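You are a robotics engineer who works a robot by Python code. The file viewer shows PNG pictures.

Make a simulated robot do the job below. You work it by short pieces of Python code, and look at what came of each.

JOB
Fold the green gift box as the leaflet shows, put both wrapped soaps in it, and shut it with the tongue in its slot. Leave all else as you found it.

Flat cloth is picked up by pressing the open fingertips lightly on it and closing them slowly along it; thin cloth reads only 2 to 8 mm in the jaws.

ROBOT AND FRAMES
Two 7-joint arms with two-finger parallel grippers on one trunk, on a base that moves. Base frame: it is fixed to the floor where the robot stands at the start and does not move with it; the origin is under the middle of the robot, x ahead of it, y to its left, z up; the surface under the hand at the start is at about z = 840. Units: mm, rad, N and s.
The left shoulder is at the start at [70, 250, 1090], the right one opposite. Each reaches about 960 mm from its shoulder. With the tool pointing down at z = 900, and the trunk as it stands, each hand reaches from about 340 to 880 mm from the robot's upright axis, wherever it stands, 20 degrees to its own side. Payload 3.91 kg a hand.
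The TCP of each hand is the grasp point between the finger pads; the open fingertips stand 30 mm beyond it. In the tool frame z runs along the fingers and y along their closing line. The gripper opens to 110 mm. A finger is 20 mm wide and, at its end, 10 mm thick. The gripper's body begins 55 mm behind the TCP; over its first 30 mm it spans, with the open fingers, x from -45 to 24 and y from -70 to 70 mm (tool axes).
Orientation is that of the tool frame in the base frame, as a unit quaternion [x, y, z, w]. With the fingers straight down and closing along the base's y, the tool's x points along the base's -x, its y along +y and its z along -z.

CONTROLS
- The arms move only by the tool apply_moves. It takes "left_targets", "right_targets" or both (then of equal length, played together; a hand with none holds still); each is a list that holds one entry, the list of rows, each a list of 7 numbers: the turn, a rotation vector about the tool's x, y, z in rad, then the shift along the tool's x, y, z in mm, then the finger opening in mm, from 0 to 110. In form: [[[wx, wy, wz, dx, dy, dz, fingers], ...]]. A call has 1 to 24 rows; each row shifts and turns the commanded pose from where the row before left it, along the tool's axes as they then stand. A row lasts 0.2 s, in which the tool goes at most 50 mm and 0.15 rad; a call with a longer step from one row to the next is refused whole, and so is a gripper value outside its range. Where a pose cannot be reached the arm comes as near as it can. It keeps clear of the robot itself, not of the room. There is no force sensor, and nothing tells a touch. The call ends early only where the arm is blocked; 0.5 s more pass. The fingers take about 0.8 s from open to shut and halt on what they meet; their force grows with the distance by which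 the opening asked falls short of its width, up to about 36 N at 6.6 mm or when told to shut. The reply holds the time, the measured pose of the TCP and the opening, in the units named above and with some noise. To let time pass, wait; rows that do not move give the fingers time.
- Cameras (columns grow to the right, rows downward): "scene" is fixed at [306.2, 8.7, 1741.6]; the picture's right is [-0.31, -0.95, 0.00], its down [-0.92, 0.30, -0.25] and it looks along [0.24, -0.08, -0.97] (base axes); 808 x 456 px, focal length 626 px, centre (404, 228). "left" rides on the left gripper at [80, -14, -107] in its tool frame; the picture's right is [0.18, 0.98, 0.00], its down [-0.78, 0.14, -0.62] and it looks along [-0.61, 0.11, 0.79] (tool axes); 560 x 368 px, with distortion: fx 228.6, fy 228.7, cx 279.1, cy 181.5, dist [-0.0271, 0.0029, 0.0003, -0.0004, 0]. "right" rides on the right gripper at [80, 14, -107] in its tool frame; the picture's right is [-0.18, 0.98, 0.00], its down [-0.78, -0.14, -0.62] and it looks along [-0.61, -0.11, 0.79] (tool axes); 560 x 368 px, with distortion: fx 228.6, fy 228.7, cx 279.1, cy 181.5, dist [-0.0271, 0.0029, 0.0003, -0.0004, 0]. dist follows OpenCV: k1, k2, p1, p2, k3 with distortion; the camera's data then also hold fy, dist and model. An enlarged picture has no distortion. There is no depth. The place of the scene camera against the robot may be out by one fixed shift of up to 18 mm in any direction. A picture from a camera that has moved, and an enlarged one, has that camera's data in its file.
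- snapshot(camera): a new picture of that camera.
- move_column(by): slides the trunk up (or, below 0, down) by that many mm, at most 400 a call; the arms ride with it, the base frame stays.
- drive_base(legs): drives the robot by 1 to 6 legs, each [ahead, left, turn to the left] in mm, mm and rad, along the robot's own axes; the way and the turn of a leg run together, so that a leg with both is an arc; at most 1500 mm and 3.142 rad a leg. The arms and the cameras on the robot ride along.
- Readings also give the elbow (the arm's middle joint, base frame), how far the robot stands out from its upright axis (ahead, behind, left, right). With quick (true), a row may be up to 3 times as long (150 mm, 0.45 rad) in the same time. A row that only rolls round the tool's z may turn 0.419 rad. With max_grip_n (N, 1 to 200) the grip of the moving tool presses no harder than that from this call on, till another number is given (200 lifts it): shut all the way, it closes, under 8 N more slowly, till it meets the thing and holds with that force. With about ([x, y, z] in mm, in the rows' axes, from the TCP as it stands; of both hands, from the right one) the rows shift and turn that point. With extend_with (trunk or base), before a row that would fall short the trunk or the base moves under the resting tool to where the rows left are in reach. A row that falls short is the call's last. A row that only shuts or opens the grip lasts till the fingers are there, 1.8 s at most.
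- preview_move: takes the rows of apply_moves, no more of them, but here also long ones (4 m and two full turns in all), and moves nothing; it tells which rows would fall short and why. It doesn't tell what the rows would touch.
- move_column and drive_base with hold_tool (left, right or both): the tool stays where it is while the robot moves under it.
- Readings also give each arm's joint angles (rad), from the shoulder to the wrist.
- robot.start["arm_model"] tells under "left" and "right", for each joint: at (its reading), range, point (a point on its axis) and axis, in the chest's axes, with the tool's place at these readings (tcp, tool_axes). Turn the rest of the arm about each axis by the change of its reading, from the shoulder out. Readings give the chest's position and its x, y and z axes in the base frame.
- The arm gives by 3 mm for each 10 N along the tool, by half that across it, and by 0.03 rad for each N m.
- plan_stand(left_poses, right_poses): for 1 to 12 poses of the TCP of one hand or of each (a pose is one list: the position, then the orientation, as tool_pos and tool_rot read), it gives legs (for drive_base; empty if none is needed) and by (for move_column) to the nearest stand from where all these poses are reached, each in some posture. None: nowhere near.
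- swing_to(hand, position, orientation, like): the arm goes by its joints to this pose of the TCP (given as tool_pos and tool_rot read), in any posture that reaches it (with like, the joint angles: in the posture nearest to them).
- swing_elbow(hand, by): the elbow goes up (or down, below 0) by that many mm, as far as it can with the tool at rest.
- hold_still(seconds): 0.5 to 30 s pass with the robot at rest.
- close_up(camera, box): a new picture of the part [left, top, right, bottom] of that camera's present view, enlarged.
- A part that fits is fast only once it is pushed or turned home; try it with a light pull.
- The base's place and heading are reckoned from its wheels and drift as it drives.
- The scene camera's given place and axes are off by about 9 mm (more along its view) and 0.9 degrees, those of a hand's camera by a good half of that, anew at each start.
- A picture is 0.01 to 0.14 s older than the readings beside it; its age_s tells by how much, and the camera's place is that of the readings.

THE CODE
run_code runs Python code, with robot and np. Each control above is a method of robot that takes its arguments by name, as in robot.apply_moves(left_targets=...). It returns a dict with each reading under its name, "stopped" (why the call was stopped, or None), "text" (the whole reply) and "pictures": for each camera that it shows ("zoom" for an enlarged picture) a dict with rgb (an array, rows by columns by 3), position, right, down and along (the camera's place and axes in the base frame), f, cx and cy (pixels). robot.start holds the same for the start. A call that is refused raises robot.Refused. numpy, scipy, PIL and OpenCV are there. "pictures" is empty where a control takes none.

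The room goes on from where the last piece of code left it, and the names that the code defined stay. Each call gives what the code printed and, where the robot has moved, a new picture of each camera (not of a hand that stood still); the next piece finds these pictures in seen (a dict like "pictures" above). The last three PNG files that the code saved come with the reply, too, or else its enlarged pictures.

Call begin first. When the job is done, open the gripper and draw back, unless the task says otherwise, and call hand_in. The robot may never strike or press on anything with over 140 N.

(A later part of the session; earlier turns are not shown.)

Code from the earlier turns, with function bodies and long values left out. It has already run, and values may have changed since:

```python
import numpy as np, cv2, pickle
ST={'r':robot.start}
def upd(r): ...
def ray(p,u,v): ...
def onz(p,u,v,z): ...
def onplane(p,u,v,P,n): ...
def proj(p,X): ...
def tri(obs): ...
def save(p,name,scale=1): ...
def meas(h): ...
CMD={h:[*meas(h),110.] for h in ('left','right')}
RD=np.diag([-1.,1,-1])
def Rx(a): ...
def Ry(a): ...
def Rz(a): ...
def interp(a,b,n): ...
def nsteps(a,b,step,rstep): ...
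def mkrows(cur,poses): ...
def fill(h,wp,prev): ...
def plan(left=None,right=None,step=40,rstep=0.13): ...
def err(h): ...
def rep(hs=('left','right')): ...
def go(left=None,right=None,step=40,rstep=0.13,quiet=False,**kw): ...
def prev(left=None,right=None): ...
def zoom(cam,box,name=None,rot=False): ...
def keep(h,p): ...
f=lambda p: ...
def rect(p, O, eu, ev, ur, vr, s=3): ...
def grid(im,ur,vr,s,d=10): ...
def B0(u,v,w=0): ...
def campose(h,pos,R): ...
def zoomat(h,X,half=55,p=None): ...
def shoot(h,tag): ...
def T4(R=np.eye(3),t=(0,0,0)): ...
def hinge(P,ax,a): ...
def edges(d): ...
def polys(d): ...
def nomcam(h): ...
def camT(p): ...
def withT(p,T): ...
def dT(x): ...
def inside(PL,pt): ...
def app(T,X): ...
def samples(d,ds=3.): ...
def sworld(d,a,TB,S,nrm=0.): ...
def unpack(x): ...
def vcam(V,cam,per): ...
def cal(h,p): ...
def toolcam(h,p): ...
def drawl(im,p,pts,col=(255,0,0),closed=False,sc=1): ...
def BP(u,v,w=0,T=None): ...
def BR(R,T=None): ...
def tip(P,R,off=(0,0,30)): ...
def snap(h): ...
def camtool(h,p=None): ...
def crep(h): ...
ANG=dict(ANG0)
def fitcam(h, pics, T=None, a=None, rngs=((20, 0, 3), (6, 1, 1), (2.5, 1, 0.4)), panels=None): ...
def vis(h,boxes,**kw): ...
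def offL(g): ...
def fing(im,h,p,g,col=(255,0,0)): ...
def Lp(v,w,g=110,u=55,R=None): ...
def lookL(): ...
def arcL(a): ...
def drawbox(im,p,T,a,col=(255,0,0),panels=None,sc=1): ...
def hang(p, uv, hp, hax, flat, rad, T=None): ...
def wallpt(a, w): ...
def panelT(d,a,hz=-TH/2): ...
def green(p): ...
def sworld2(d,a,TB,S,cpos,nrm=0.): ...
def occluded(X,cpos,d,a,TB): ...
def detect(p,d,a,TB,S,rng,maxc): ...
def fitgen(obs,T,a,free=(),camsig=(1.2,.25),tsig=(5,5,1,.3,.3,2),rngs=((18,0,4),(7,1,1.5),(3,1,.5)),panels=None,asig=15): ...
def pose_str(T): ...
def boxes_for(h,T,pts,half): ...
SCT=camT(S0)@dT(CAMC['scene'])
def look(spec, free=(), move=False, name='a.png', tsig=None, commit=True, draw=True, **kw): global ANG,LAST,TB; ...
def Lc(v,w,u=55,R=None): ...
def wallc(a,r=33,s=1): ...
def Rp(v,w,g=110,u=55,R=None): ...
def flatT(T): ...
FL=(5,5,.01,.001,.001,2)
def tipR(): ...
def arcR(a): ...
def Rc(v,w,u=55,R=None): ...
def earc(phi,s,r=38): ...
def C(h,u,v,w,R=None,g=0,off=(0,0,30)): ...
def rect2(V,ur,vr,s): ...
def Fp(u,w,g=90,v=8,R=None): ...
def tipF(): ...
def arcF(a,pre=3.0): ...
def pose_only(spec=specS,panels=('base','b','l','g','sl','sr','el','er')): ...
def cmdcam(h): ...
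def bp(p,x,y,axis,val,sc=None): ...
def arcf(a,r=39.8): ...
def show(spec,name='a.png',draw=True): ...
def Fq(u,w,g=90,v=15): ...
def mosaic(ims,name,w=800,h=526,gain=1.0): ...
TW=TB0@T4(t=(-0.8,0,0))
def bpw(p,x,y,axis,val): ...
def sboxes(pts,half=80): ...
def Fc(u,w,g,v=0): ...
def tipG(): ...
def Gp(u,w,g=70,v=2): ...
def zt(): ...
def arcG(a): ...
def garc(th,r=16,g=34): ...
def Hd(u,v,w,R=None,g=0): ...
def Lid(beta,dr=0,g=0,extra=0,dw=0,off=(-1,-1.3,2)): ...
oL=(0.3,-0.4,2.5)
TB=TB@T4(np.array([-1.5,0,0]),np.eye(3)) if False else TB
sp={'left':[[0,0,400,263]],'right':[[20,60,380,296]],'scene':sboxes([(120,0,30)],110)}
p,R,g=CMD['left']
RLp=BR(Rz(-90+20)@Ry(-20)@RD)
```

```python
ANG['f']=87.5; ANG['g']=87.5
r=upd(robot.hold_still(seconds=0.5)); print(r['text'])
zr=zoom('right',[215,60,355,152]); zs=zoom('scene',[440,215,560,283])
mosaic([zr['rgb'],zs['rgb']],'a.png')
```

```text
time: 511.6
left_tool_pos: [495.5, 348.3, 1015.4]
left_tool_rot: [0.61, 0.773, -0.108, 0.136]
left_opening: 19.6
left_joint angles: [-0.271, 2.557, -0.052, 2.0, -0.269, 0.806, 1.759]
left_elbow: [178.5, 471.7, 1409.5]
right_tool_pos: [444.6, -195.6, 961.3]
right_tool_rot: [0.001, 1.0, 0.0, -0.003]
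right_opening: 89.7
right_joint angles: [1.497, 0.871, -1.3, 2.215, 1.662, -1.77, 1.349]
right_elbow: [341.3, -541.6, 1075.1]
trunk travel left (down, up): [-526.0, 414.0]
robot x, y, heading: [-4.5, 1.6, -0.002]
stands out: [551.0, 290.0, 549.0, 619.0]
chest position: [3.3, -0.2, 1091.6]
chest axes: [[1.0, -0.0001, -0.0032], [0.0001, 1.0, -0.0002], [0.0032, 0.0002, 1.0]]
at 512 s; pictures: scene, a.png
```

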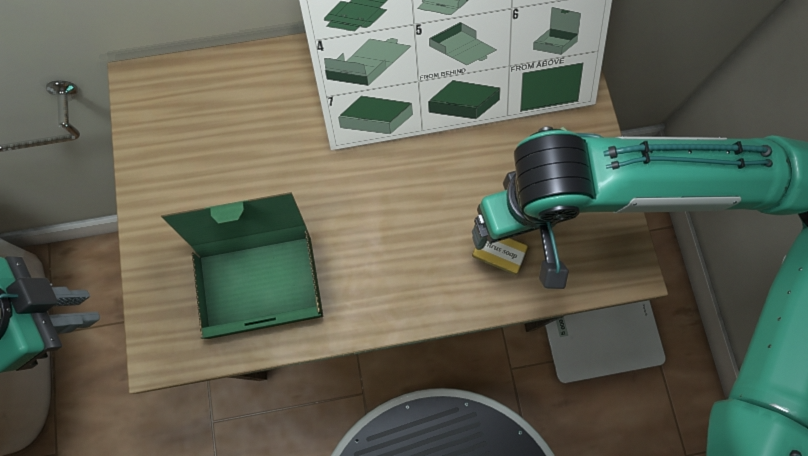

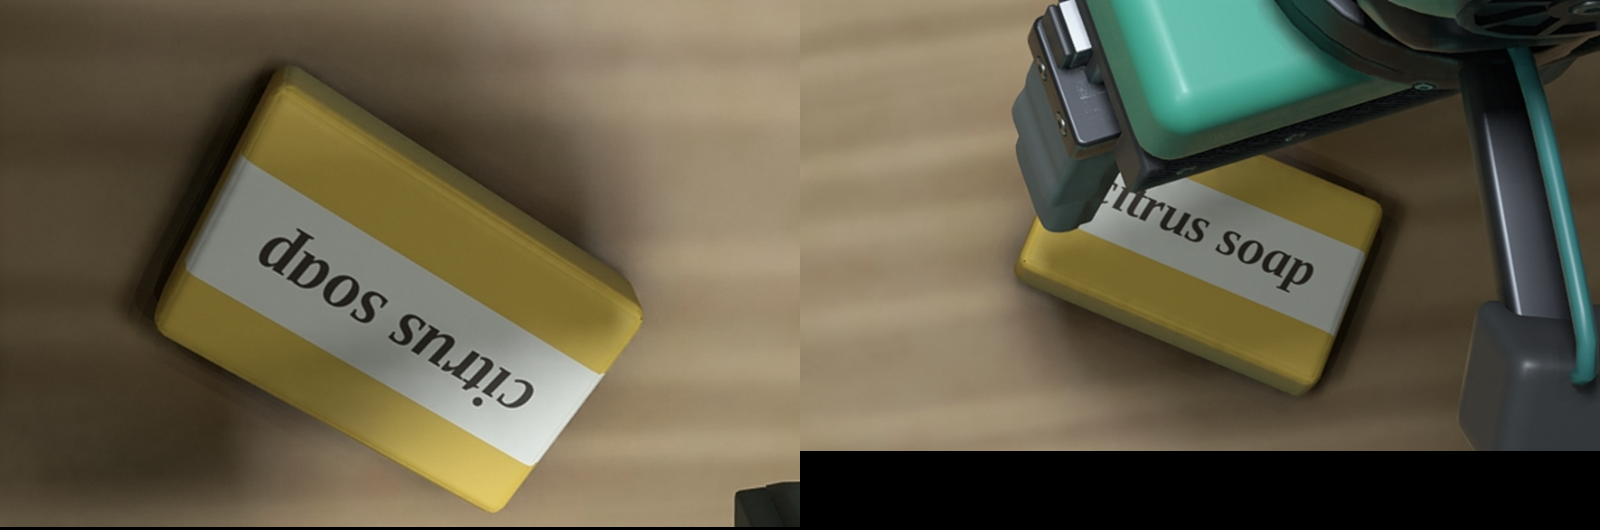

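```python
def px(p,x,y):
    sc=800/p['rgb'].shape[1]; return (p,(x+.5)/sc-.5,(y+.5)/sc-.5)
cr=cal('right',zr); cs=withT(zs,SCT)
for a,b in [((243,157),(533,335)),((186,270),(564,253)),((283,82),(516,383)),((645,318),(216,258)),((152,325),(585,205))]:
    print(tri([px(cr,*a),px(cs,*b)]))
for z in (858,862):
    Q=np.array([onz(*px(cr,*a),z) for a in [(283,82),(645,318),(497,517),(152,325)]]); print(z,Q,Q.mean(0),np.linalg.norm(Q-np.roll(Q,1,0),axis=1))
    d=(Q[1]-Q[0]+Q[2]-Q[3]); print('long yaw',np.degrees(np.arctan2(d[1],d[0])))
print('bottom corner',onz(*px(cr,290,62),840.8),onz(*px(cr,627,280),840.8))
```

```text
(array([ 403.3 , -202.03,  880.32]), [0.28, 0.28])
(array([ 418.59, -215.14,  875.99]), [0.9, 0.9])
(array([ 394.3 , -194.26,  883.55]), [0.17, 0.17])
(array([ 442.73, -146.49,  862.63]), [0.18, 0.18])
(array([ 428.32, -224.54,  869.12]), [1.42, 1.42])
858 [[ 399.38 -196.72  858.  ]
 [ 444.54 -145.7   858.  ]
 [ 477.58 -173.73  858.  ]
 [ 431.96 -225.78  858.  ]] [ 438.36 -185.48  858.  ] [43.66 68.14 43.33 69.22]
long yaw 48.62457023436652
862 [[ 398.56 -196.33  862.  ]
 [ 442.84 -146.3   862.  ]
 [ 475.24 -173.78  862.  ]
 [ 430.5  -224.82  862.  ]] [ 436.79 -185.31  862.  ] [42.81 66.81 42.48 67.87]
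long yaw 48.62457023436653
bottom corner [ 400.22 -196.73  840.8 ] [ 444.41 -145.96  840.8 ]
at 512 s; pictures: none, as the robot has not moved
```

```python
def avgerr(h,n=3):
    E=[]
    for i in range(n):
        upd(robot.hold_still(seconds=0.5)); E.append(err(h)[0])
    return np.mean(E,0)
RS=Rz(48.6)@RD
S1=np.array([438,-185.5,874.5])
e=np.array([-5.2,-3.6,1.0])
prev(right=[(S1+[0,0,35]-e,RS,66),(S1-e,RS,66),(S1+[0,0,90],RS,40),(BP(58,32,120),BR(RD),40),(BP(58,32,34),BR(RD),40)])
go(right=[(S1+[0,0,30]-e,RS,66)])
e=avgerr('right',2); print(e)
zr=zoom('right',[170,50,390,195]); mosaic([zr['rgb'],snap('left')['rgb']],'a.png')
```

```text
every row is in reach
right pos [ 441.  -183.7  903.8] err [-2.2 -1.8  0.3] rot err [0.01 0.26 0.07] open 65.7 q [1.384, 0.855, -1.347, 2.236, 1.525, -1.71, 0.517]
[-2.1  -2.05  0.35]
at 514 s; pictures: scene, right, a.png
```

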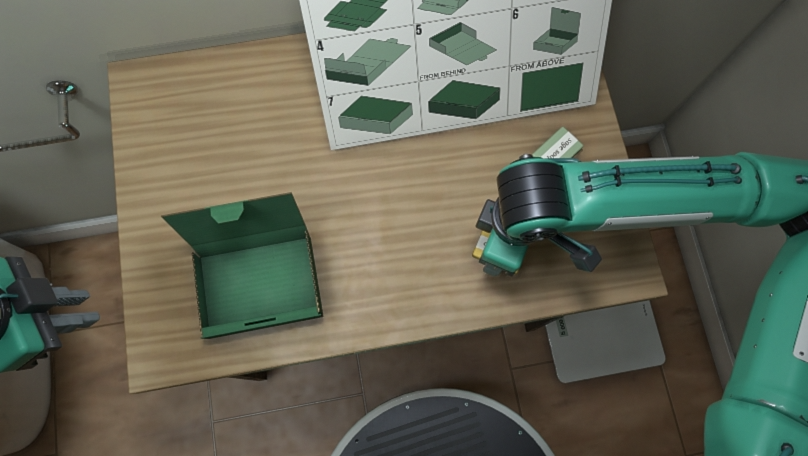

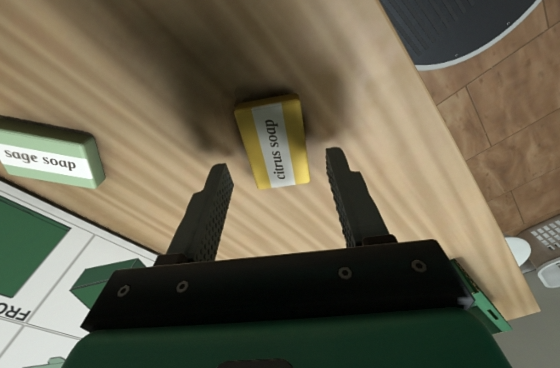

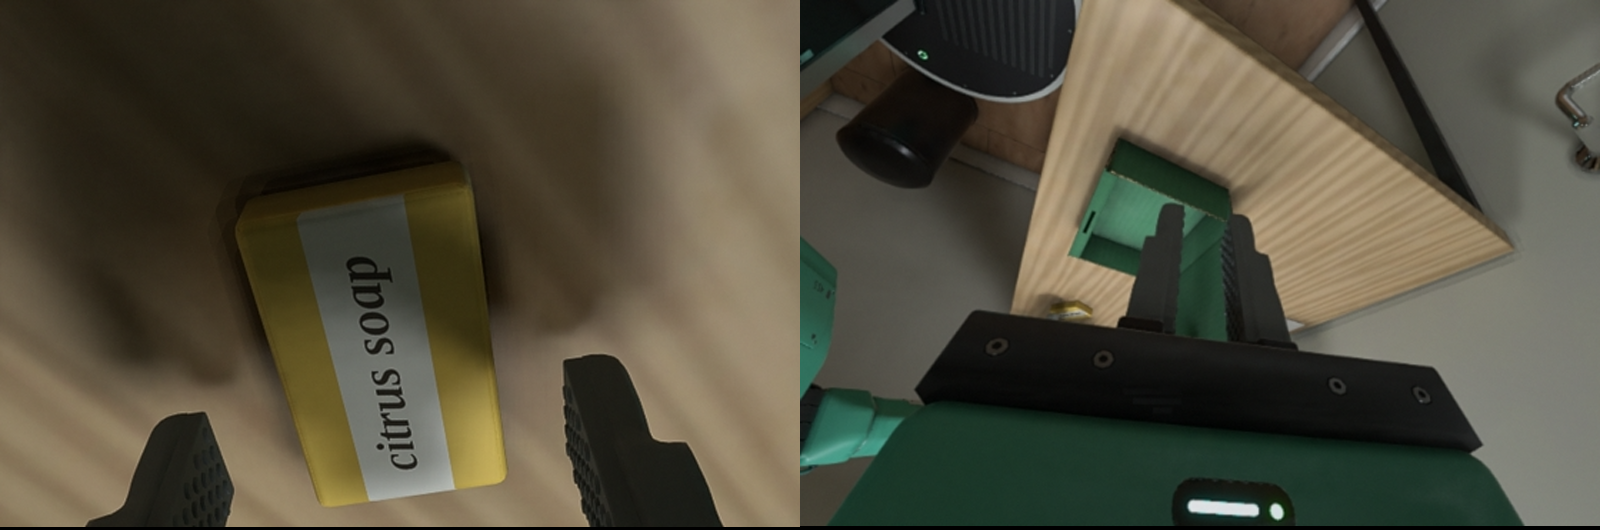

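```python
cr2=cal('right',zr)
for a,b in [((283,82),(234,228)),((152,325),(472,180)),((497,517),(509,483)),((645,318),(320,508))]:
    print(tri([px(cr,*a),px(cr2,*b)]))
for z in (859,):
    Q=np.array([onz(*px(cr2,*a),z) for a in [(234,228),(472,180),(509,483),(320,508)]]); print(z,Q,Q.mean(0),np.linalg.norm(Q-np.roll(Q,1,0),axis=1))
    d=(Q[2]-Q[1]+Q[3]-Q[0]); print('long yaw',np.degrees(np.arctan2(d[1],d[0])))
```

```text
(array([ 410.17, -211.95,  875.35]), [21.74, 21.74])
(array([ 396.16, -212.18,  925.74]), [11.09, 11.09])
(array([ 429.28, -176.01,  916.03]), [12.46, 12.46])
(array([ 460.39, -160.98,  858.57]), [21.73, 21.73])
859 [[ 432.36 -226.86  859.  ]
 [ 398.26 -198.39  859.  ]
 [ 444.03 -145.81  859.  ]
 [ 477.31 -175.3   859.  ]] [ 437.99 -186.59  859.  ] [68.4  44.42 69.71 44.47]
long yaw 48.94130169684526
at 514 s; pictures: none, as the robot has not moved
```

```python
S1=np.array([438,-186.2,874.0])
go(right=[(S1+[0,0,20]-e,RS,62),(S1-e,RS,62)],step=12)
go(right=[(S1-e,RS,0)],max_grip_n=14)
upd(robot.hold_still(seconds=0.6)); print(ST['r']['right_opening'])
go(right=[(S1+[0,0,15]-e,RS,0),(S1+[0,0,80]-e,RS,0)],step=20)
```

```text
right pos [ 437.4 -186.1  875.1] err [-2.7  -1.95  1.45] rot err [-0.04  0.36 -0.19] open 61.6 q [1.332, 0.864, -1.379, 2.241, 1.457, -1.674, 0.511]
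right pos [ 436.9 -186.3  875.3] err [-3.2  -2.15  1.65] rot err [ 0.01  0.26 -0.08] open 44.4 q [1.332, 0.864, -1.377, 2.243, 1.457, -1.676, 0.511]
44.3
right pos [ 437.6 -186.1  954.2] err [-2.5  -1.95  0.55] rot err [-0.09  0.21 -0.19] open 44.3 q [1.471, 0.853, -1.29, 2.236, 1.648, -1.773, 0.536]
at 519 s; pictures: scene, right
```

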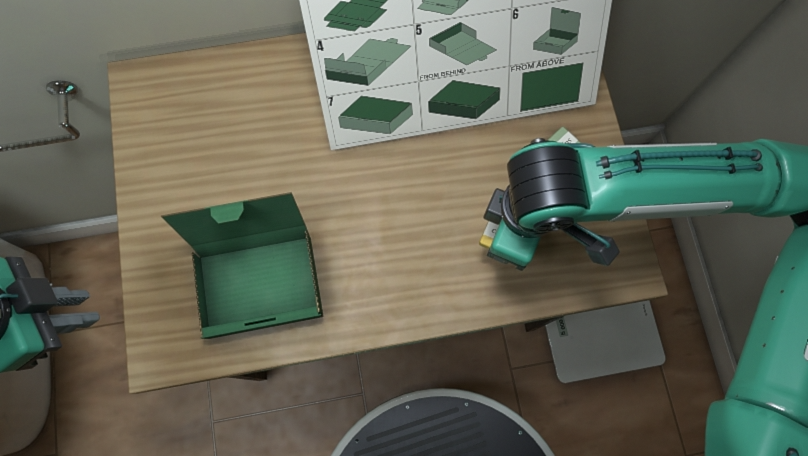

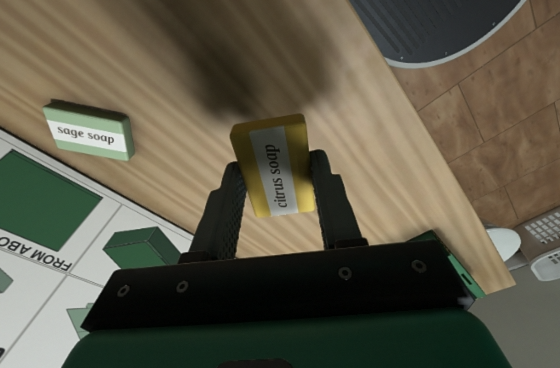

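```python
zsage=cal('right',zoom('right',[20,80,160,172]))
RB=BR(RD)
go(right=[(BP(52,-130,115),BR(Rz(10)@RD),0),(BP(54,32,112),RB,0),(BP(56,32,90),RB,0)],step=35)
e=avgerr('right',2); print(TB[:3,:3].T@e)
sp={'right':[[60,0,500,289]],'left':[[150,60,400,224]]}
look(sp,[],move=True,tsig=FL,name='b.png',commit=False)
mosaic([zsage['rgb']],'a.png')
```

```text
right pos [490.8 189.8 931.9] err [-1.79 -1.97 -0.39] rot err [ 0.23 -0.01 -0.18] open 44.3 q [1.529, -0.129, -1.447, 1.44, 1.51, -1.689, 1.681]
[-1.99 -1.81  0.11]
{} pos [434.5  165.62 842.29] yaw -6.33 pitch -0.00 roll 0.00 n 177 res 0.26
   right actual-cmd (box axes) [-1.37 -1.06  1.58] tip [53.34 31.32 61.58]
   left actual-cmd (box axes) [ 0.7  -0.26  4.48] tip [ 44.43 180.45 146.33]
at 523 s; pictures: scene, right, b.png, a.png
```

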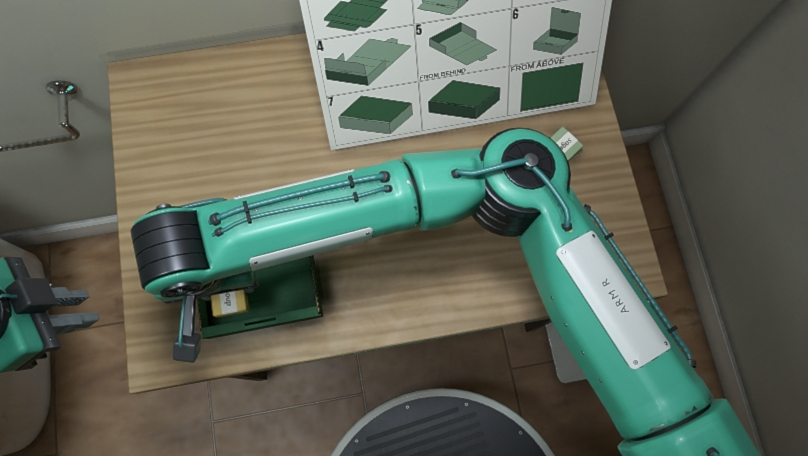

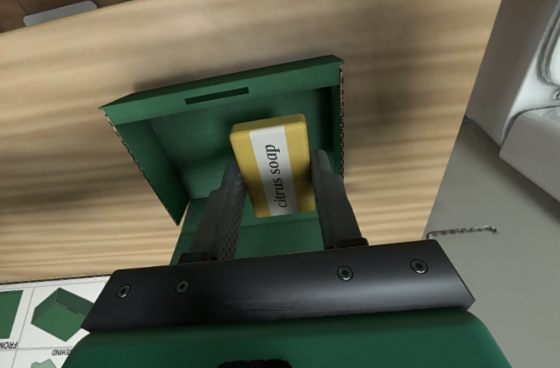

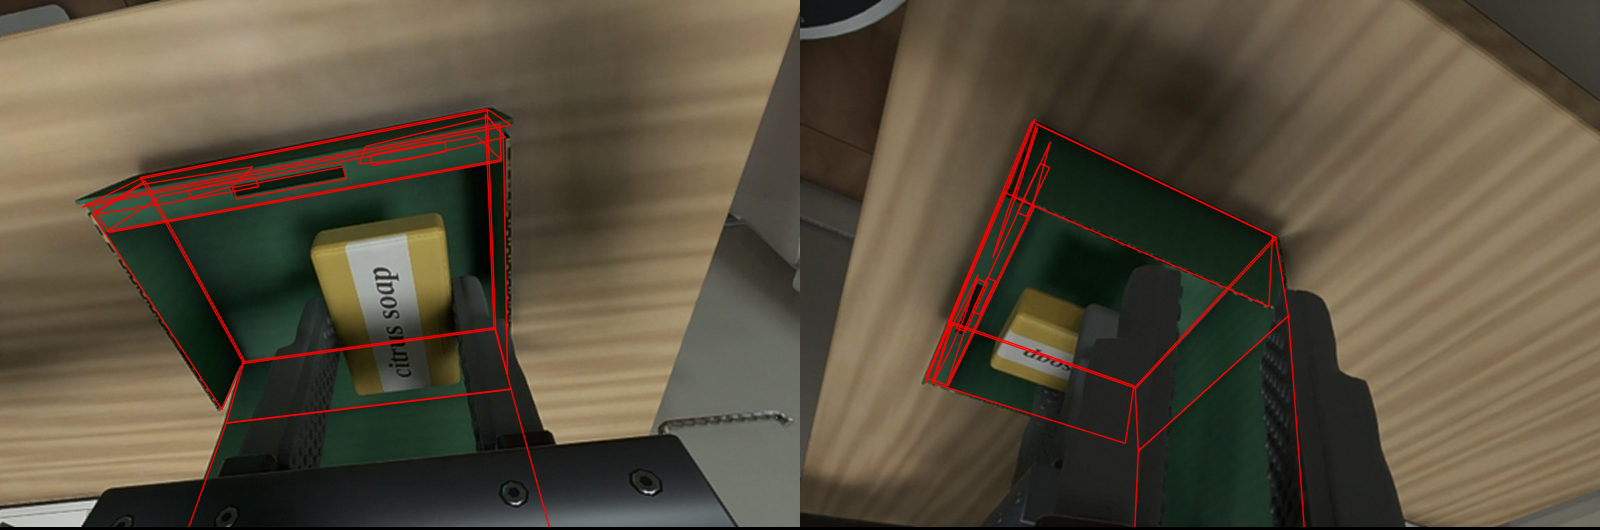

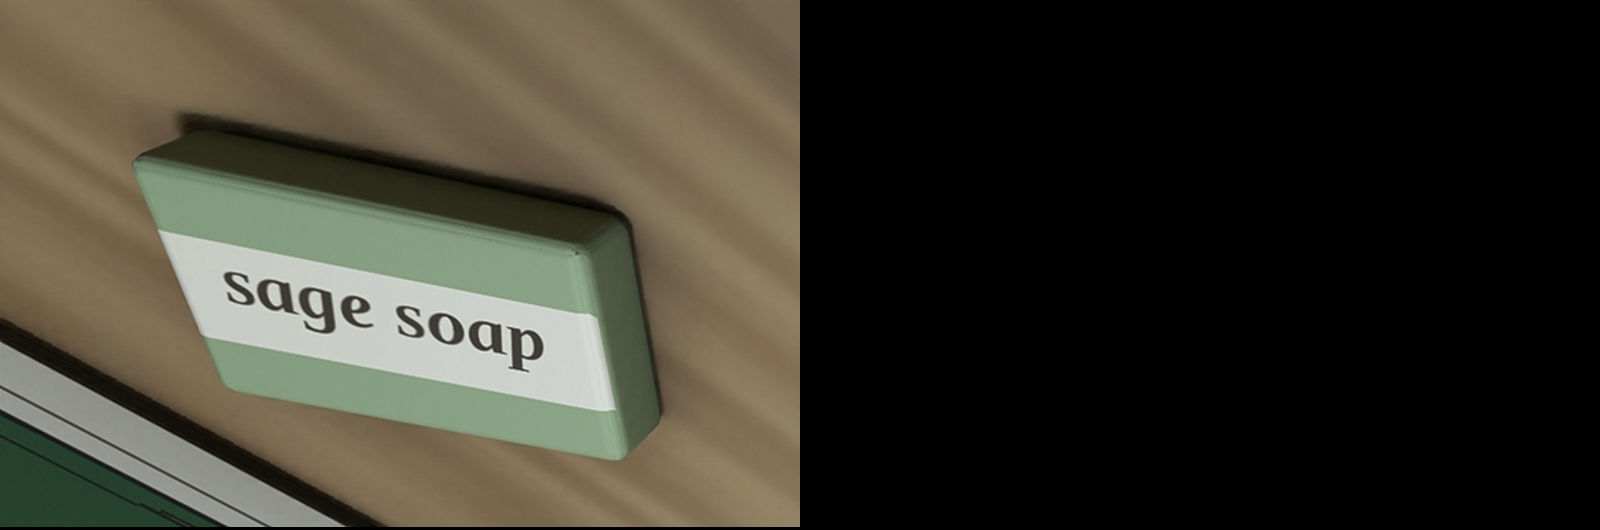

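```python
go(right=[(BP(58.5,34,55),RB,0),(BP(58.5,34,39),RB,0),(BP(58.5,34,34.0),RB,0)],step=15)
go(right=[(BP(58.5,34,34.0),RB,49),(BP(58.5,34,34.0),RB,55),(BP(58.5,34,34.0),RB,55),(BP(58.5,34,34.0),RB,55)])
go(right=[(BP(57,34,60),RB,55),(BP(52,33,100),RB,55)],step=20)
for z in (859,861):
    Q=np.array([onz(*px(zsage,*a),z) for a in [(128,160),(590,250),(622,464),(226,388)]]); print(z,Q,Q.mean(0),np.linalg.norm(Q-np.roll(Q,1,0),axis=1))
    d=(Q[1]-Q[0]+Q[2]-Q[3]); print('long yaw',np.degrees(np.arctan2(d[1],d[0])))
print(onz(*px(zsage,632,210),840.8),onz(*px(zsage,664,418),840.8),onz(*px(zsage,198,127),840.8))
print(app(np.linalg.inv(TW),Q.mean(0)))
```

```text
right pos [494.4 192.  876. ] err [-0.9  -1.46 -0.29] rot err [ 0.12  0.11 -0.06] open 44.3 q [1.45, -0.127, -1.506, 1.426, 1.44, -1.628, 1.665]
right pos [494.4 192.1 876. ] err [-0.9  -1.36 -0.29] rot err [ 0.01  0.23 -0.06] open 55.0 q [1.45, -0.129, -1.506, 1.422, 1.442, -1.63, 1.663]
right pos [486.6 193.2 941.7] err [-2.13 -0.03 -0.59] rot err [ 0.01  0.12 -0.06] open 55.0 q [1.55, -0.134, -1.438, 1.44, 1.531, -1.7, 1.689]
859 [[ 551.77 -364.57  859.  ]
 [ 520.94 -301.87  859.  ]
 [ 561.79 -284.55  859.  ]
 [ 590.11 -345.83  859.  ]] [ 556.15 -324.2   859.  ] [42.68 69.87 44.37 67.51]
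long yaw 115.50493014679837
861 [[ 549.88 -363.32  861.  ]
 [ 519.36 -301.25  861.  ]
 [ 559.8  -284.11  861.  ]
 [ 587.84 -344.77  861.  ]] [ 554.22 -323.36  861.  ] [42.25 69.16 43.92 66.82]
long yaw 115.50493014679834
[ 522.61 -303.77  840.8 ] [ 563.21 -285.29  840.8 ] [ 554.52 -367.11  840.8 ]
[  88.95 -461.92   18.72]
at 527 s; pictures: scene, right
```

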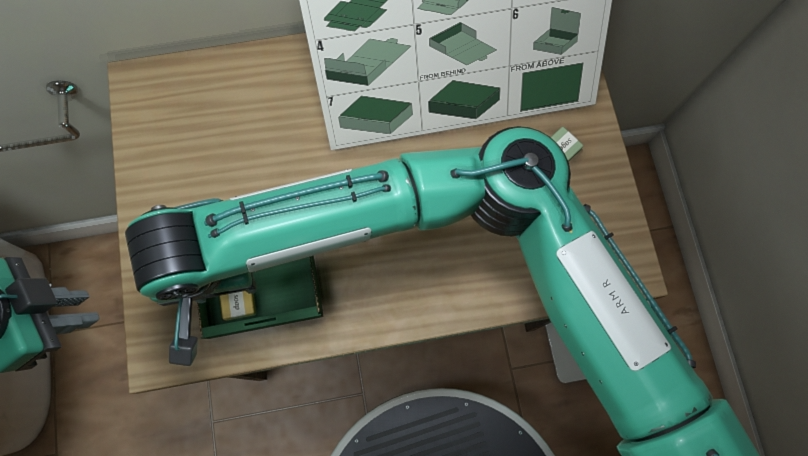

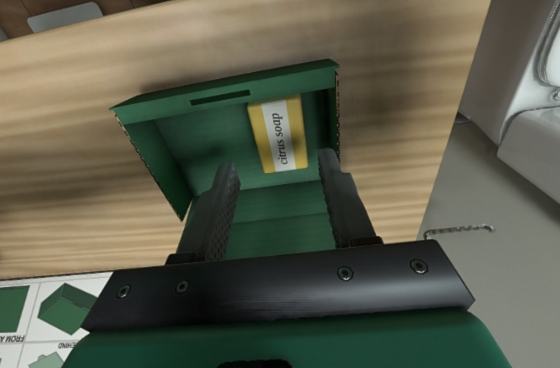

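```python
RS2=Rz(-64.5)@RD; S2=np.array([557,-325,874.0]); e=np.array([-2.5,-2,0.5])
path=[(BP(48,-130,115),RB,64),(np.array([500,-250,965.]),RS2,64),(S2+[0,0,75]-e,RS2,64),(S2+[0,0,35]-e,RS2,64)]
prev(right=path+[(S2,RS2,64)])
go(right=path[:3])
print(ST['r']['right_elbow'])
e=avgerr('right',2); print(e)
zr=cal('right',zoom('right',[170,30,390,175])); mosaic([zr['rgb'],snap('left')['rgb']],'a.png')
```

```text
every row is in reach
right pos [ 558.2 -325.3  947.7] err [-1.3 -2.3 -0.8] rot err [ 0.09  0.35 -0.18] open 64.2 q [1.471, 1.023, -1.325, 1.859, 1.571, -1.742, 1.96]
[294.5, -579.6, 1074.8]
[-2.1  -3.65 -1.7 ]
at 532 s; pictures: scene, right, a.png
```

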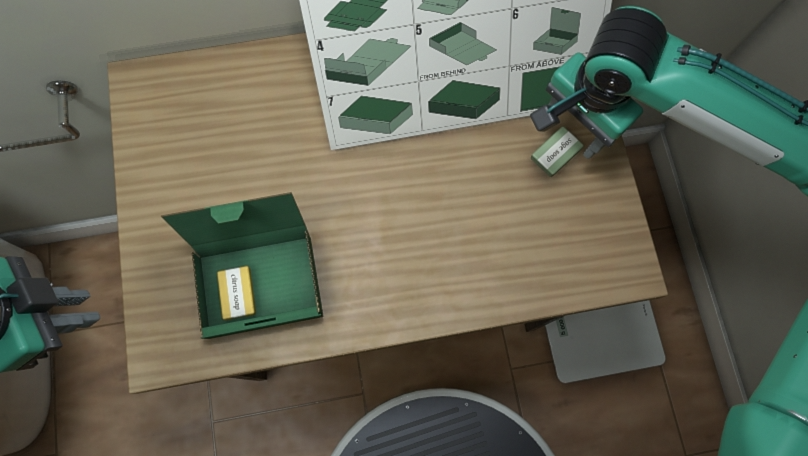

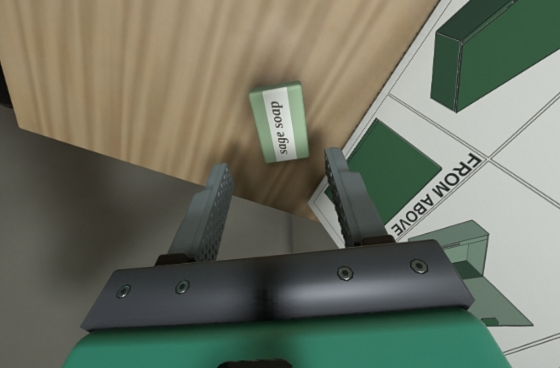

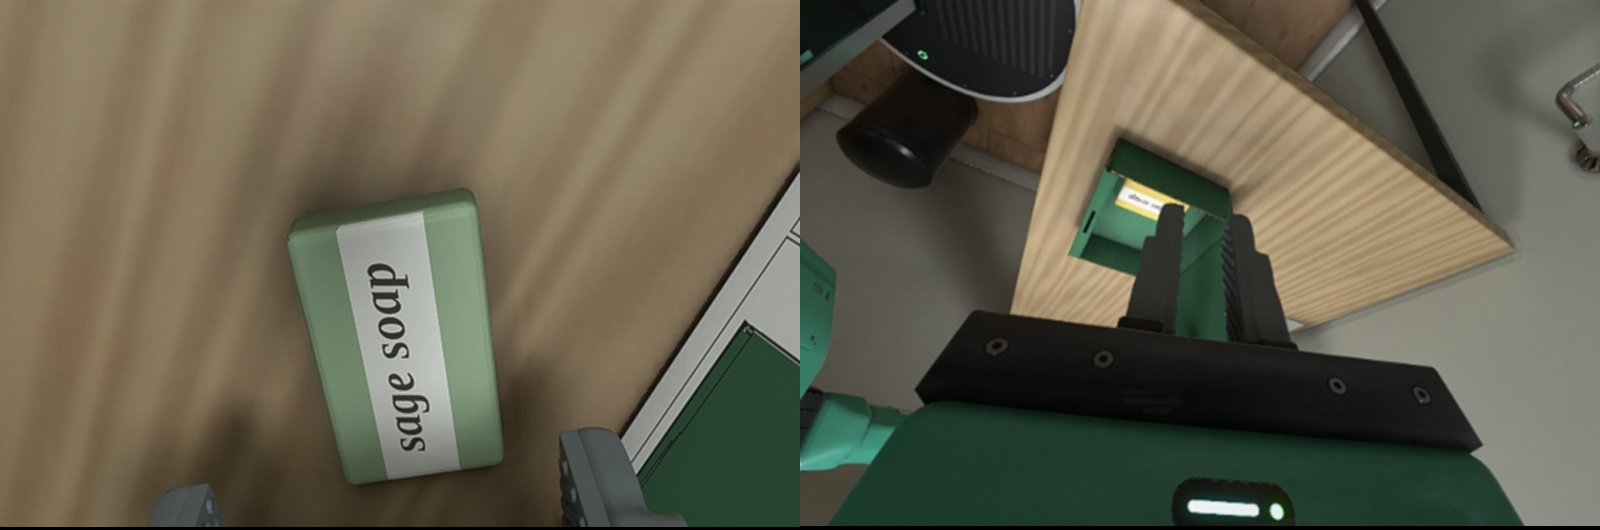

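```python
Q=np.array([onz(*px(zr,*a),859) for a in [(286,237),(479,204),(505,463),(347,488)]]); print(Q,Q.mean(0),np.linalg.norm(Q-np.roll(Q,1,0),axis=1))
d=-(Q[2]-Q[1]+Q[3]-Q[0]); yw=np.degrees(np.arctan2(d[1],d[0])); print('long yaw',yw)
print('leaflet foot',app(np.linalg.inv(TW),onz(*px(zr,700,315),840.8)))
assert np.linalg.norm(Q.mean(0)[:2]-S2[:2])<6 and abs(yw-115.5)<5
S2=np.array([*Q.mean(0)[:2],874.5]); RS2=Rz(yw-180)@RD; e=np.array([-2,-3,-1.2])
go(right=[(S2+[0,0,25]-e,RS2,62),(S2-e,RS2,62)],step=15)
go(right=[(S2-e,RS2,0)],max_grip_n=14)
upd(robot.hold_still(seconds=0.6)); print(ST['r']['right_opening'],ST['r']['right_tool_pos'])
go(right=[(S2+[0,0,15]-e,RS2,0),(S2+[-10,5,80]-e,RS2,0)],step=20)
```

```text
[[ 526.44 -301.61  859.  ]
 [ 566.38 -282.92  859.  ]
 [ 595.22 -344.45  859.  ]
 [ 555.74 -364.17  859.  ]] [ 560.95 -323.29  859.  ] [69.08 44.1  67.95 44.13]
long yaw 115.10650776926465
leaflet foot [ 165.04 -425.98   -1.48]
right pos [ 561.6 -323.7  874.8] err [-1.35 -3.41 -0.9 ] rot err [-0.01  0.41  0.21] open 63.3 q [1.354, 1.016, -1.363, 1.85, 1.471, -1.627, 1.95]
right pos [ 561.3 -323.6  875.1] err [-1.65 -3.31 -0.6 ] rot err [-0.07  0.32  0.21] open 44.1 q [1.354, 1.016, -1.361, 1.854, 1.47, -1.627, 1.951]
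44.1 [561.3, -323.6, 875.1]
right pos [ 551.3 -317.3  954.6] err [-1.65 -2.01 -1.1 ] rot err [-0.07  0.32  0.21] open 44.1 q [1.496, 1.019, -1.326, 1.885, 1.59, -1.756, 1.993]
at 538 s; pictures: scene, right
```

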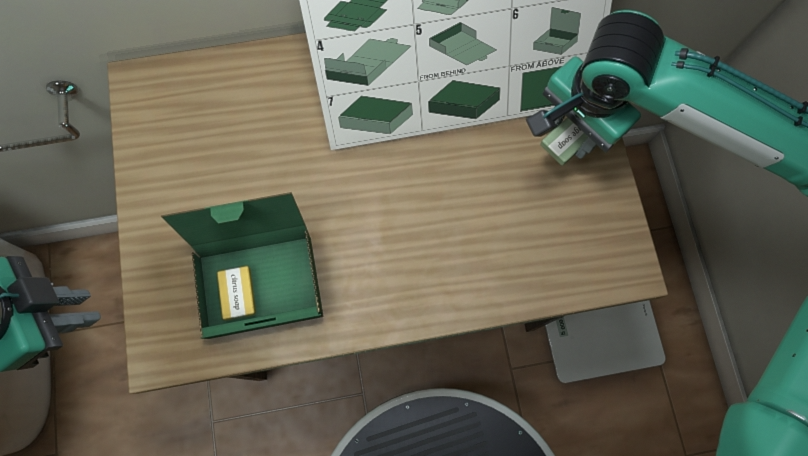

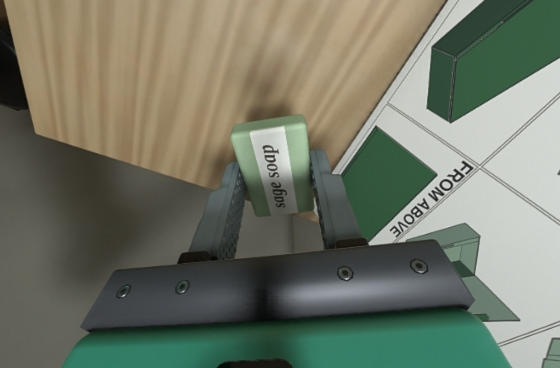

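```python
go(right=[(np.array([490,-250,960.]),RS2,0),(BP(50,-150,115),RB,0),(BP(54,-30,112),RB,0),(BP(57,-30,85),RB,0)],step=35)
e=avgerr('right',2); print(TB[:3,:3].T@e)
sp={'right':[[60,0,500,289]],'left':[[150,60,400,224]]}
look(sp,[],move=True,tsig=FL,name='b.png',commit=False)
```

```text
right pos [484.6 128.2 927.2] err [-1.74 -1.87 -0.09] rot err [-0.1   0.35  0.05] open 44.1 q [1.513, 0.023, -1.438, 1.621, 1.522, -1.707, 1.709]
[-1.67 -1.58 -0.14]
{} pos [435.2  166.37 842.29] yaw -6.60 pitch -0.00 roll 0.00 n 182 res 0.31
   right actual-cmd (box axes) [-0.91 -1.09  0.93] tip [ 53.86 -31.4   55.93]
   left actual-cmd (box axes) [1.93 0.03 4.84] tip [ 44.19 180.16 146.68]
at 542 s; pictures: scene, right, b.png
```

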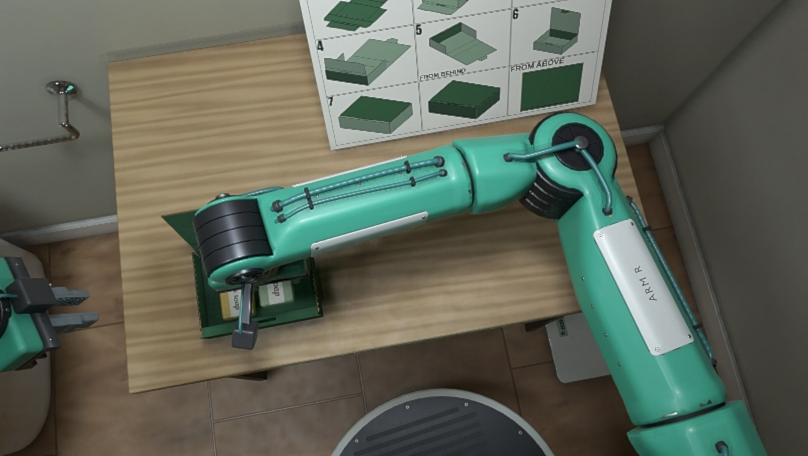

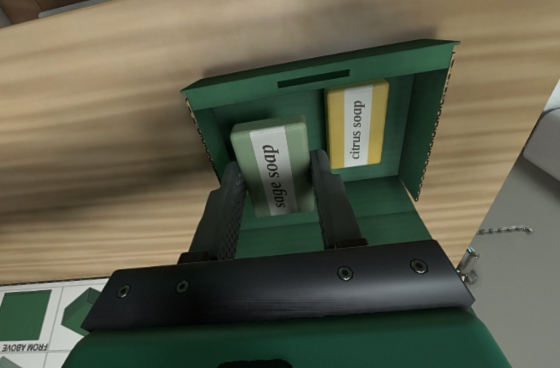

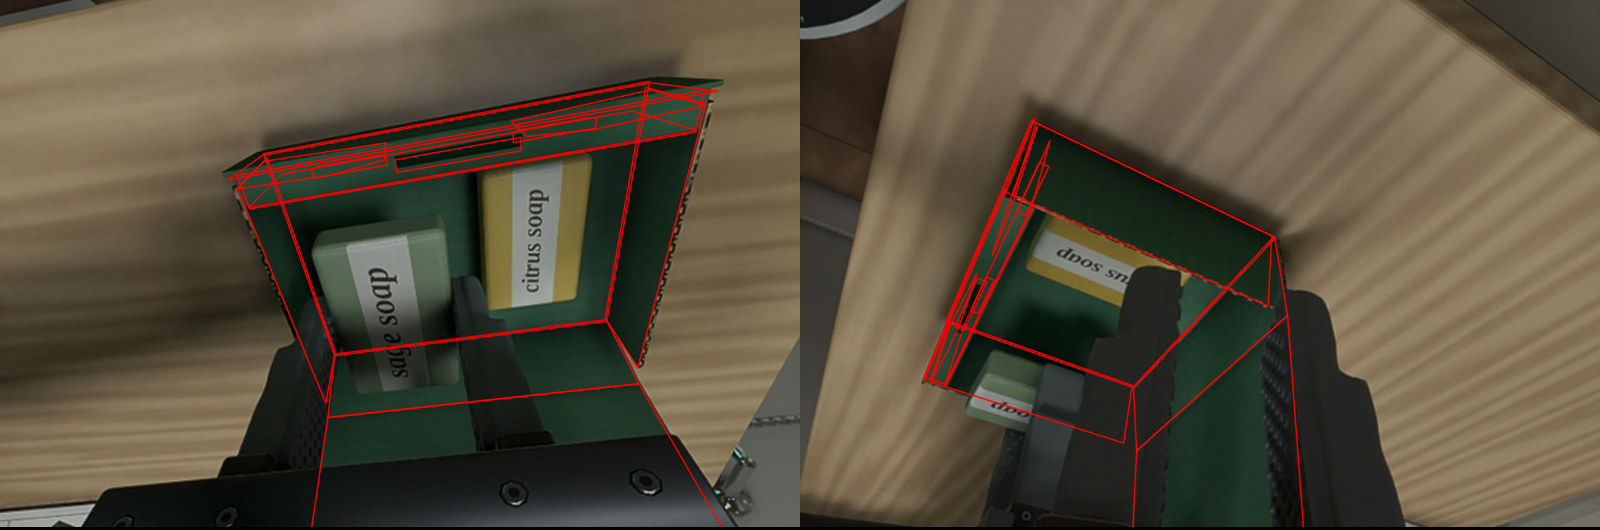

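```python
go(right=[(BP(58.5,-30.5,55),RB,0),(BP(58.5,-30.5,39),RB,0),(BP(58.5,-30.5,34.0),RB,0)],step=15)
go(right=[(BP(58.5,-30.5,34.0),RB,49),(BP(58.5,-30.5,34.0),RB,54),(BP(58.5,-30.5,34.0),RB,54),(BP(58.5,-30.5,34.0),RB,54)])
go(right=[(BP(57,-30.5,60),RB,54),(BP(52,-30,100),RB,54),(BP(40,0,110),RB,70)],step=20)
sp={'right':[[60,0,500,289],[170,40,390,185]],'left':[[150,60,400,224]]}
look(sp,['f','t','sl','sr','b'],move=True,tsig=FL,name='b.png',commit=False,asig=3)
```

```text
right pos [487.2 127.4 877. ] err [-0.58 -2.    0.71] rot err [-0.1   0.35  0.05] open 44.1 q [1.449, 0.033, -1.497, 1.621, 1.456, -1.646, 1.696]
right pos [485.8 128.4 876.6] err [-1.98 -1.    0.31] rot err [ 0.24  0.22 -0.06] open 54.5 q [1.449, 0.035, -1.496, 1.627, 1.454, -1.642, 1.698]
right pos [469.8 158.9 954.7] err [-3.16 -2.95  2.41] rot err [ 0.13  0.22 -0.06] open 70.4 q [1.571, -0.051, -1.419, 1.578, 1.573, -1.719, 1.745]
{'f': 86.7, 't': 90.6, 'sl': 91.9, 'sr': 91.5, 'b': 79.3} pos [434.81 166.54 842.29] yaw -6.59 pitch -0.00 roll 0.00 n 217 res 0.29
   right actual-cmd (box axes) [-3.52 -3.02  1.27] tip [34.6  -3.24 81.28]
   left actual-cmd (box axes) [ 2.04 -0.68  5.1 ] tip [ 44.78 179.37 146.92]
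at 547 s; pictures: scene, right, b.png
```

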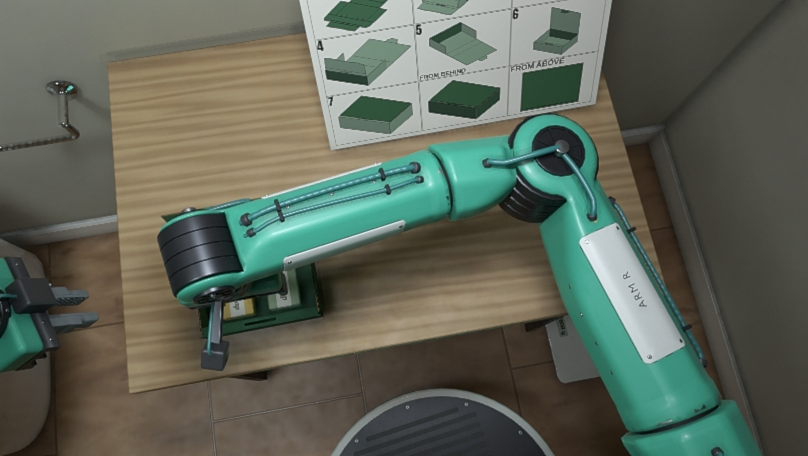

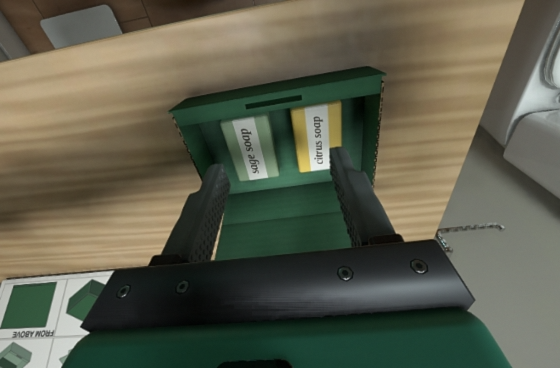

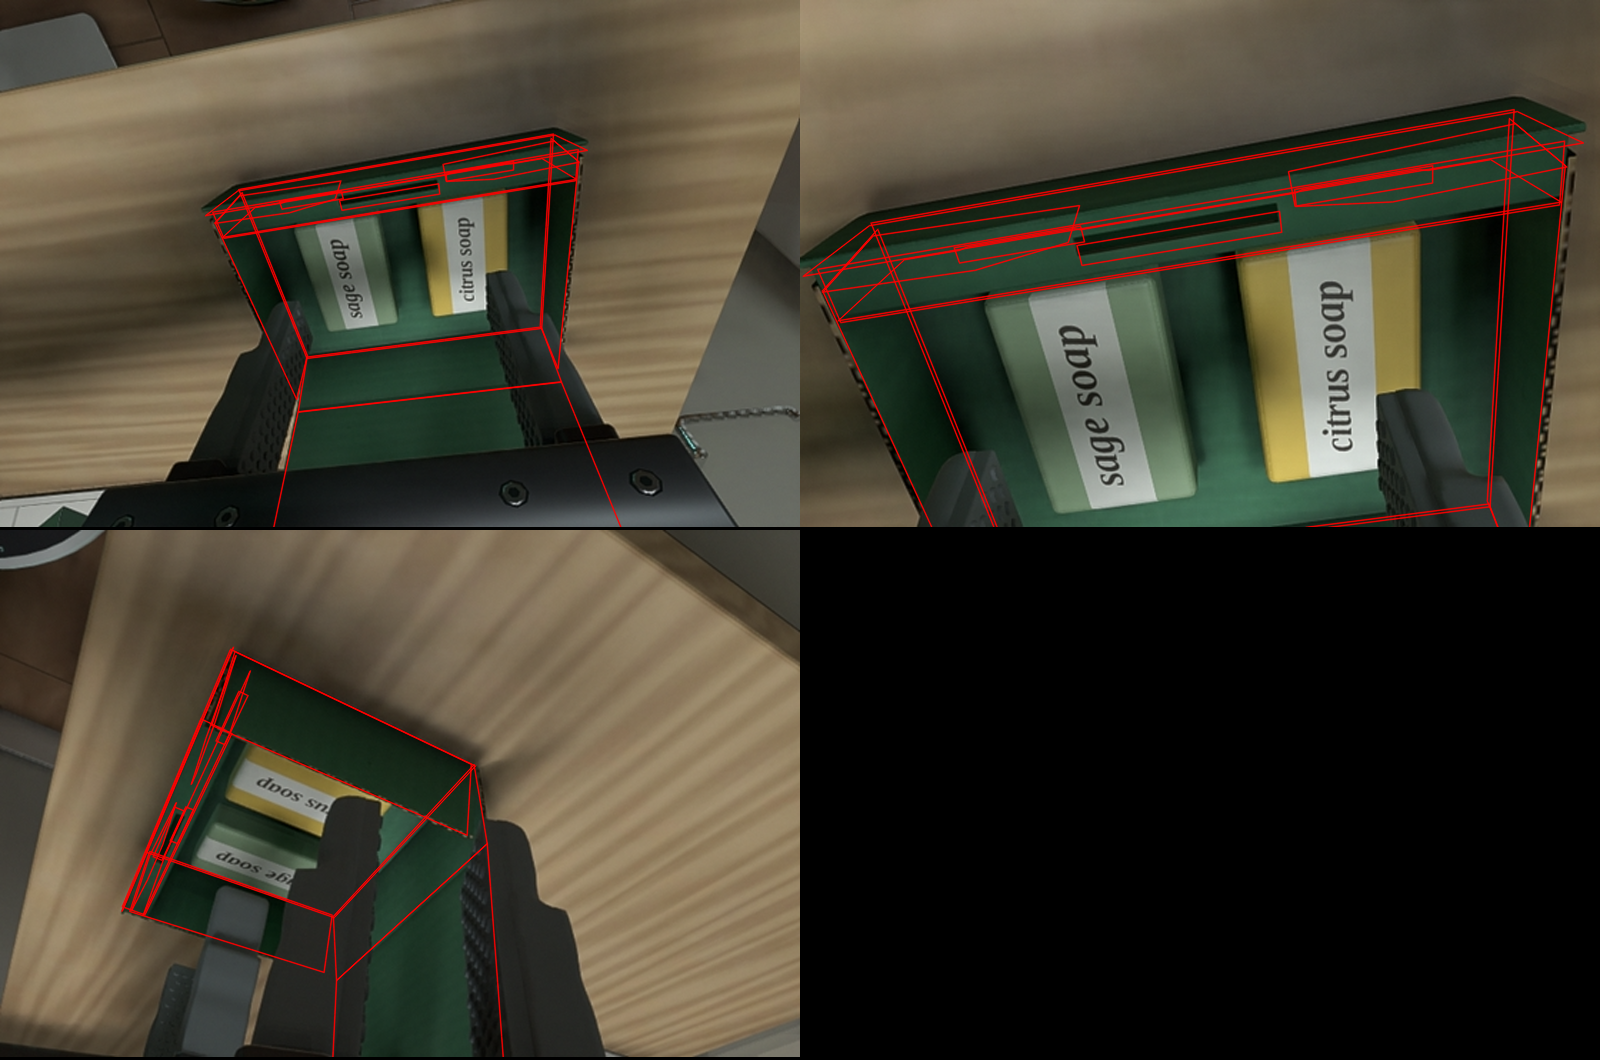

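```python
am=robot.start['arm_model']
for j in am['left']['joints'] if isinstance(am['left'],dict) and 'joints' in am['left'] else [am['left']]: print(j)
def Stop(u,tilt=45,w=34,g=80,v=0,up=True):
    R=BR(Ry(-tilt)@(Rz(180) if up else np.eye(3))@RD)
    return (tip(BP(u,v,w),R,(10,0,30) if up else (-10,0,30)),R,g)
for u in (-10,85):
  for t,up in ((45,True),(45,False),(35,True)):
    print(u,t,up); prev(left=[Stop(u,t,up=up)])
```

```text
{'at': [1.51599, 1.13202, -1.06901, 1.83661, 1.67098, -2.01079, 0.72082], 'range': [[-1.15192, 2.96706], [-0.40143, 2.56563], [-2.56563, 2.56563], [0.03491, 2.51327], [-2.86234, 2.86234], [-2.00713, 2.00713], [-3.00197, 3.00197]], 'point': [[66.1, 173.2, 0.8], [66.1, 248.8, 0.8], [117.0, 357.5, -1.7], [252.1, 603.5, 1.3], [344.8, 548.2, 54.1], [515.1, 397.9, 162.1], [515.5, 398.0, 107.1]], 'axis': [[0.0, -1.0, -0.0011], [0.0512, -0.0011, 0.9987], [-0.4242, -0.9053, 0.0208], [0.39, -0.2034, -0.8981], [-0.6771, 0.5976, -0.4294], [-0.6599, -0.7513, -0.0051], [-0.0062, -0.0013, 1.0]], 'slides': [False, False, False, False, False, False, False], 'tcp': [516.3, 398.1, -27.9], 'tool_axes': [[-1.0, -0.0001, -0.0062], [-0.0001, 1.0, 0.0013], [0.0062, 0.0013, -1.0]]}
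-10 45 True
left hand would fall short: row 1 (row 1: the arm would meet the other arm; short by 95.0 mm and 0.855 rad; the last pose is in reach with the trunk moved by 150.0 mm; with extend_with the robot looks for a place from which the rows are in reach)
-10 45 False
left hand would fall short: row 1 (row 1: joint 2, 7 at its end (1 is at the shoulder); short by 132.0 mm and 0.716 rad; the last pose is in reach with the trunk moved by 150.0 mm; with extend_with the robot looks for a place from which the rows are in reach)
-10 35 True
left hand would fall short: row 1 (row 1: the arm would meet the other arm; short by 89.0 mm and 0.768 rad; the last pose is in reach with the trunk moved by 150.0 mm; with extend_with the robot looks for a place from which the rows are in reach)
85 45 True
left hand would fall short: row 1 (row 1: the arm would meet the other arm; short by 85.0 mm and 0.803 rad; the last pose is in reach with the trunk moved by 50.0 mm; with extend_with the robot looks for a place from which the rows are in reach)
85 45 False
left hand would fall short: row 1 (row 1: joint 2, 7 at its end (1 is at the shoulder); short by 123.0 mm and 0.698 rad; the last pose is in reach with the trunk moved by 50.0 mm; with extend_with the robot looks for a place from which the rows are in reach)
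85 35 True
left hand would fall short: row 1 (row 1: the arm would meet the other arm; short by 84.0 mm and 0.768 rad; the last pose is in reach with the trunk moved by 50.0 mm; with extend_with the robot looks for a place from which the rows are in reach)
at 547 s; pictures: scene
```

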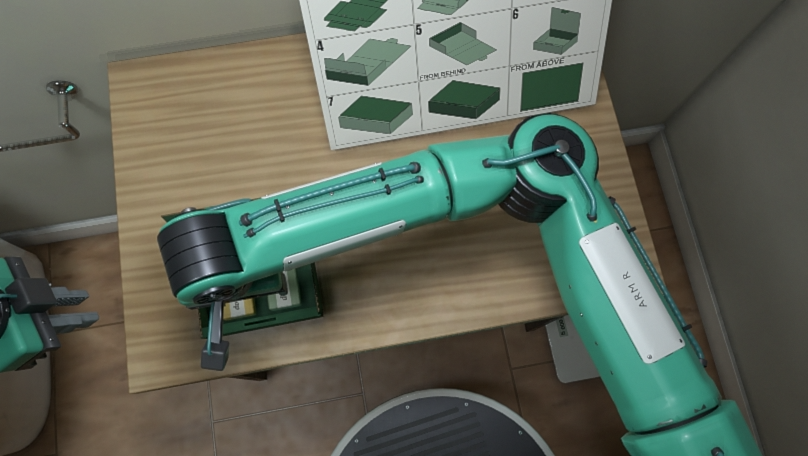

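```python
RFr=BR(Rz(90)@RD)
def Fr(u,w,g,v=0): return (tip(BP(u,v,w),RFr),RFr,g)
path=[(BP(10,-10,115),RB,40),Fr(6,85,32),Fr(6,52,32)]
prev(right=path+[Fr(6,26,32),Fr(112,26,32,-12)])
go(right=path)
ANG['f']=85.5
sp={'right':[[100,20,460,257],[210,60,370,165]],'left':[[150,60,400,224]]}
look(sp,['f','t','b'],move=True,tsig=FL,name='b.png',asig=3)
```

```text
every row is in reach
right pos [438.6 163.6 924.1] err [-0.59 -2.22 -0.19] rot err [0.27 0.39 0.06] open 33.0 q [1.508, -0.063, -1.443, 1.656, 1.52, -1.7, 0.26]
{'f': 85.1, 't': 91.1, 'b': 77.6} pos [432.43 165.3  842.29] yaw -6.65 pitch -0.00 roll 0.00 n 162 res 0.24
   right actual-cmd (box axes) [-1.56 -1.9   0.03] tip [ 4.9  -0.44 52.03]
   left actual-cmd (box axes) [ 0.9  -1.3   4.84] tip [ 45.57 180.23 146.68]
at 551 s; pictures: scene, right, b.png
```

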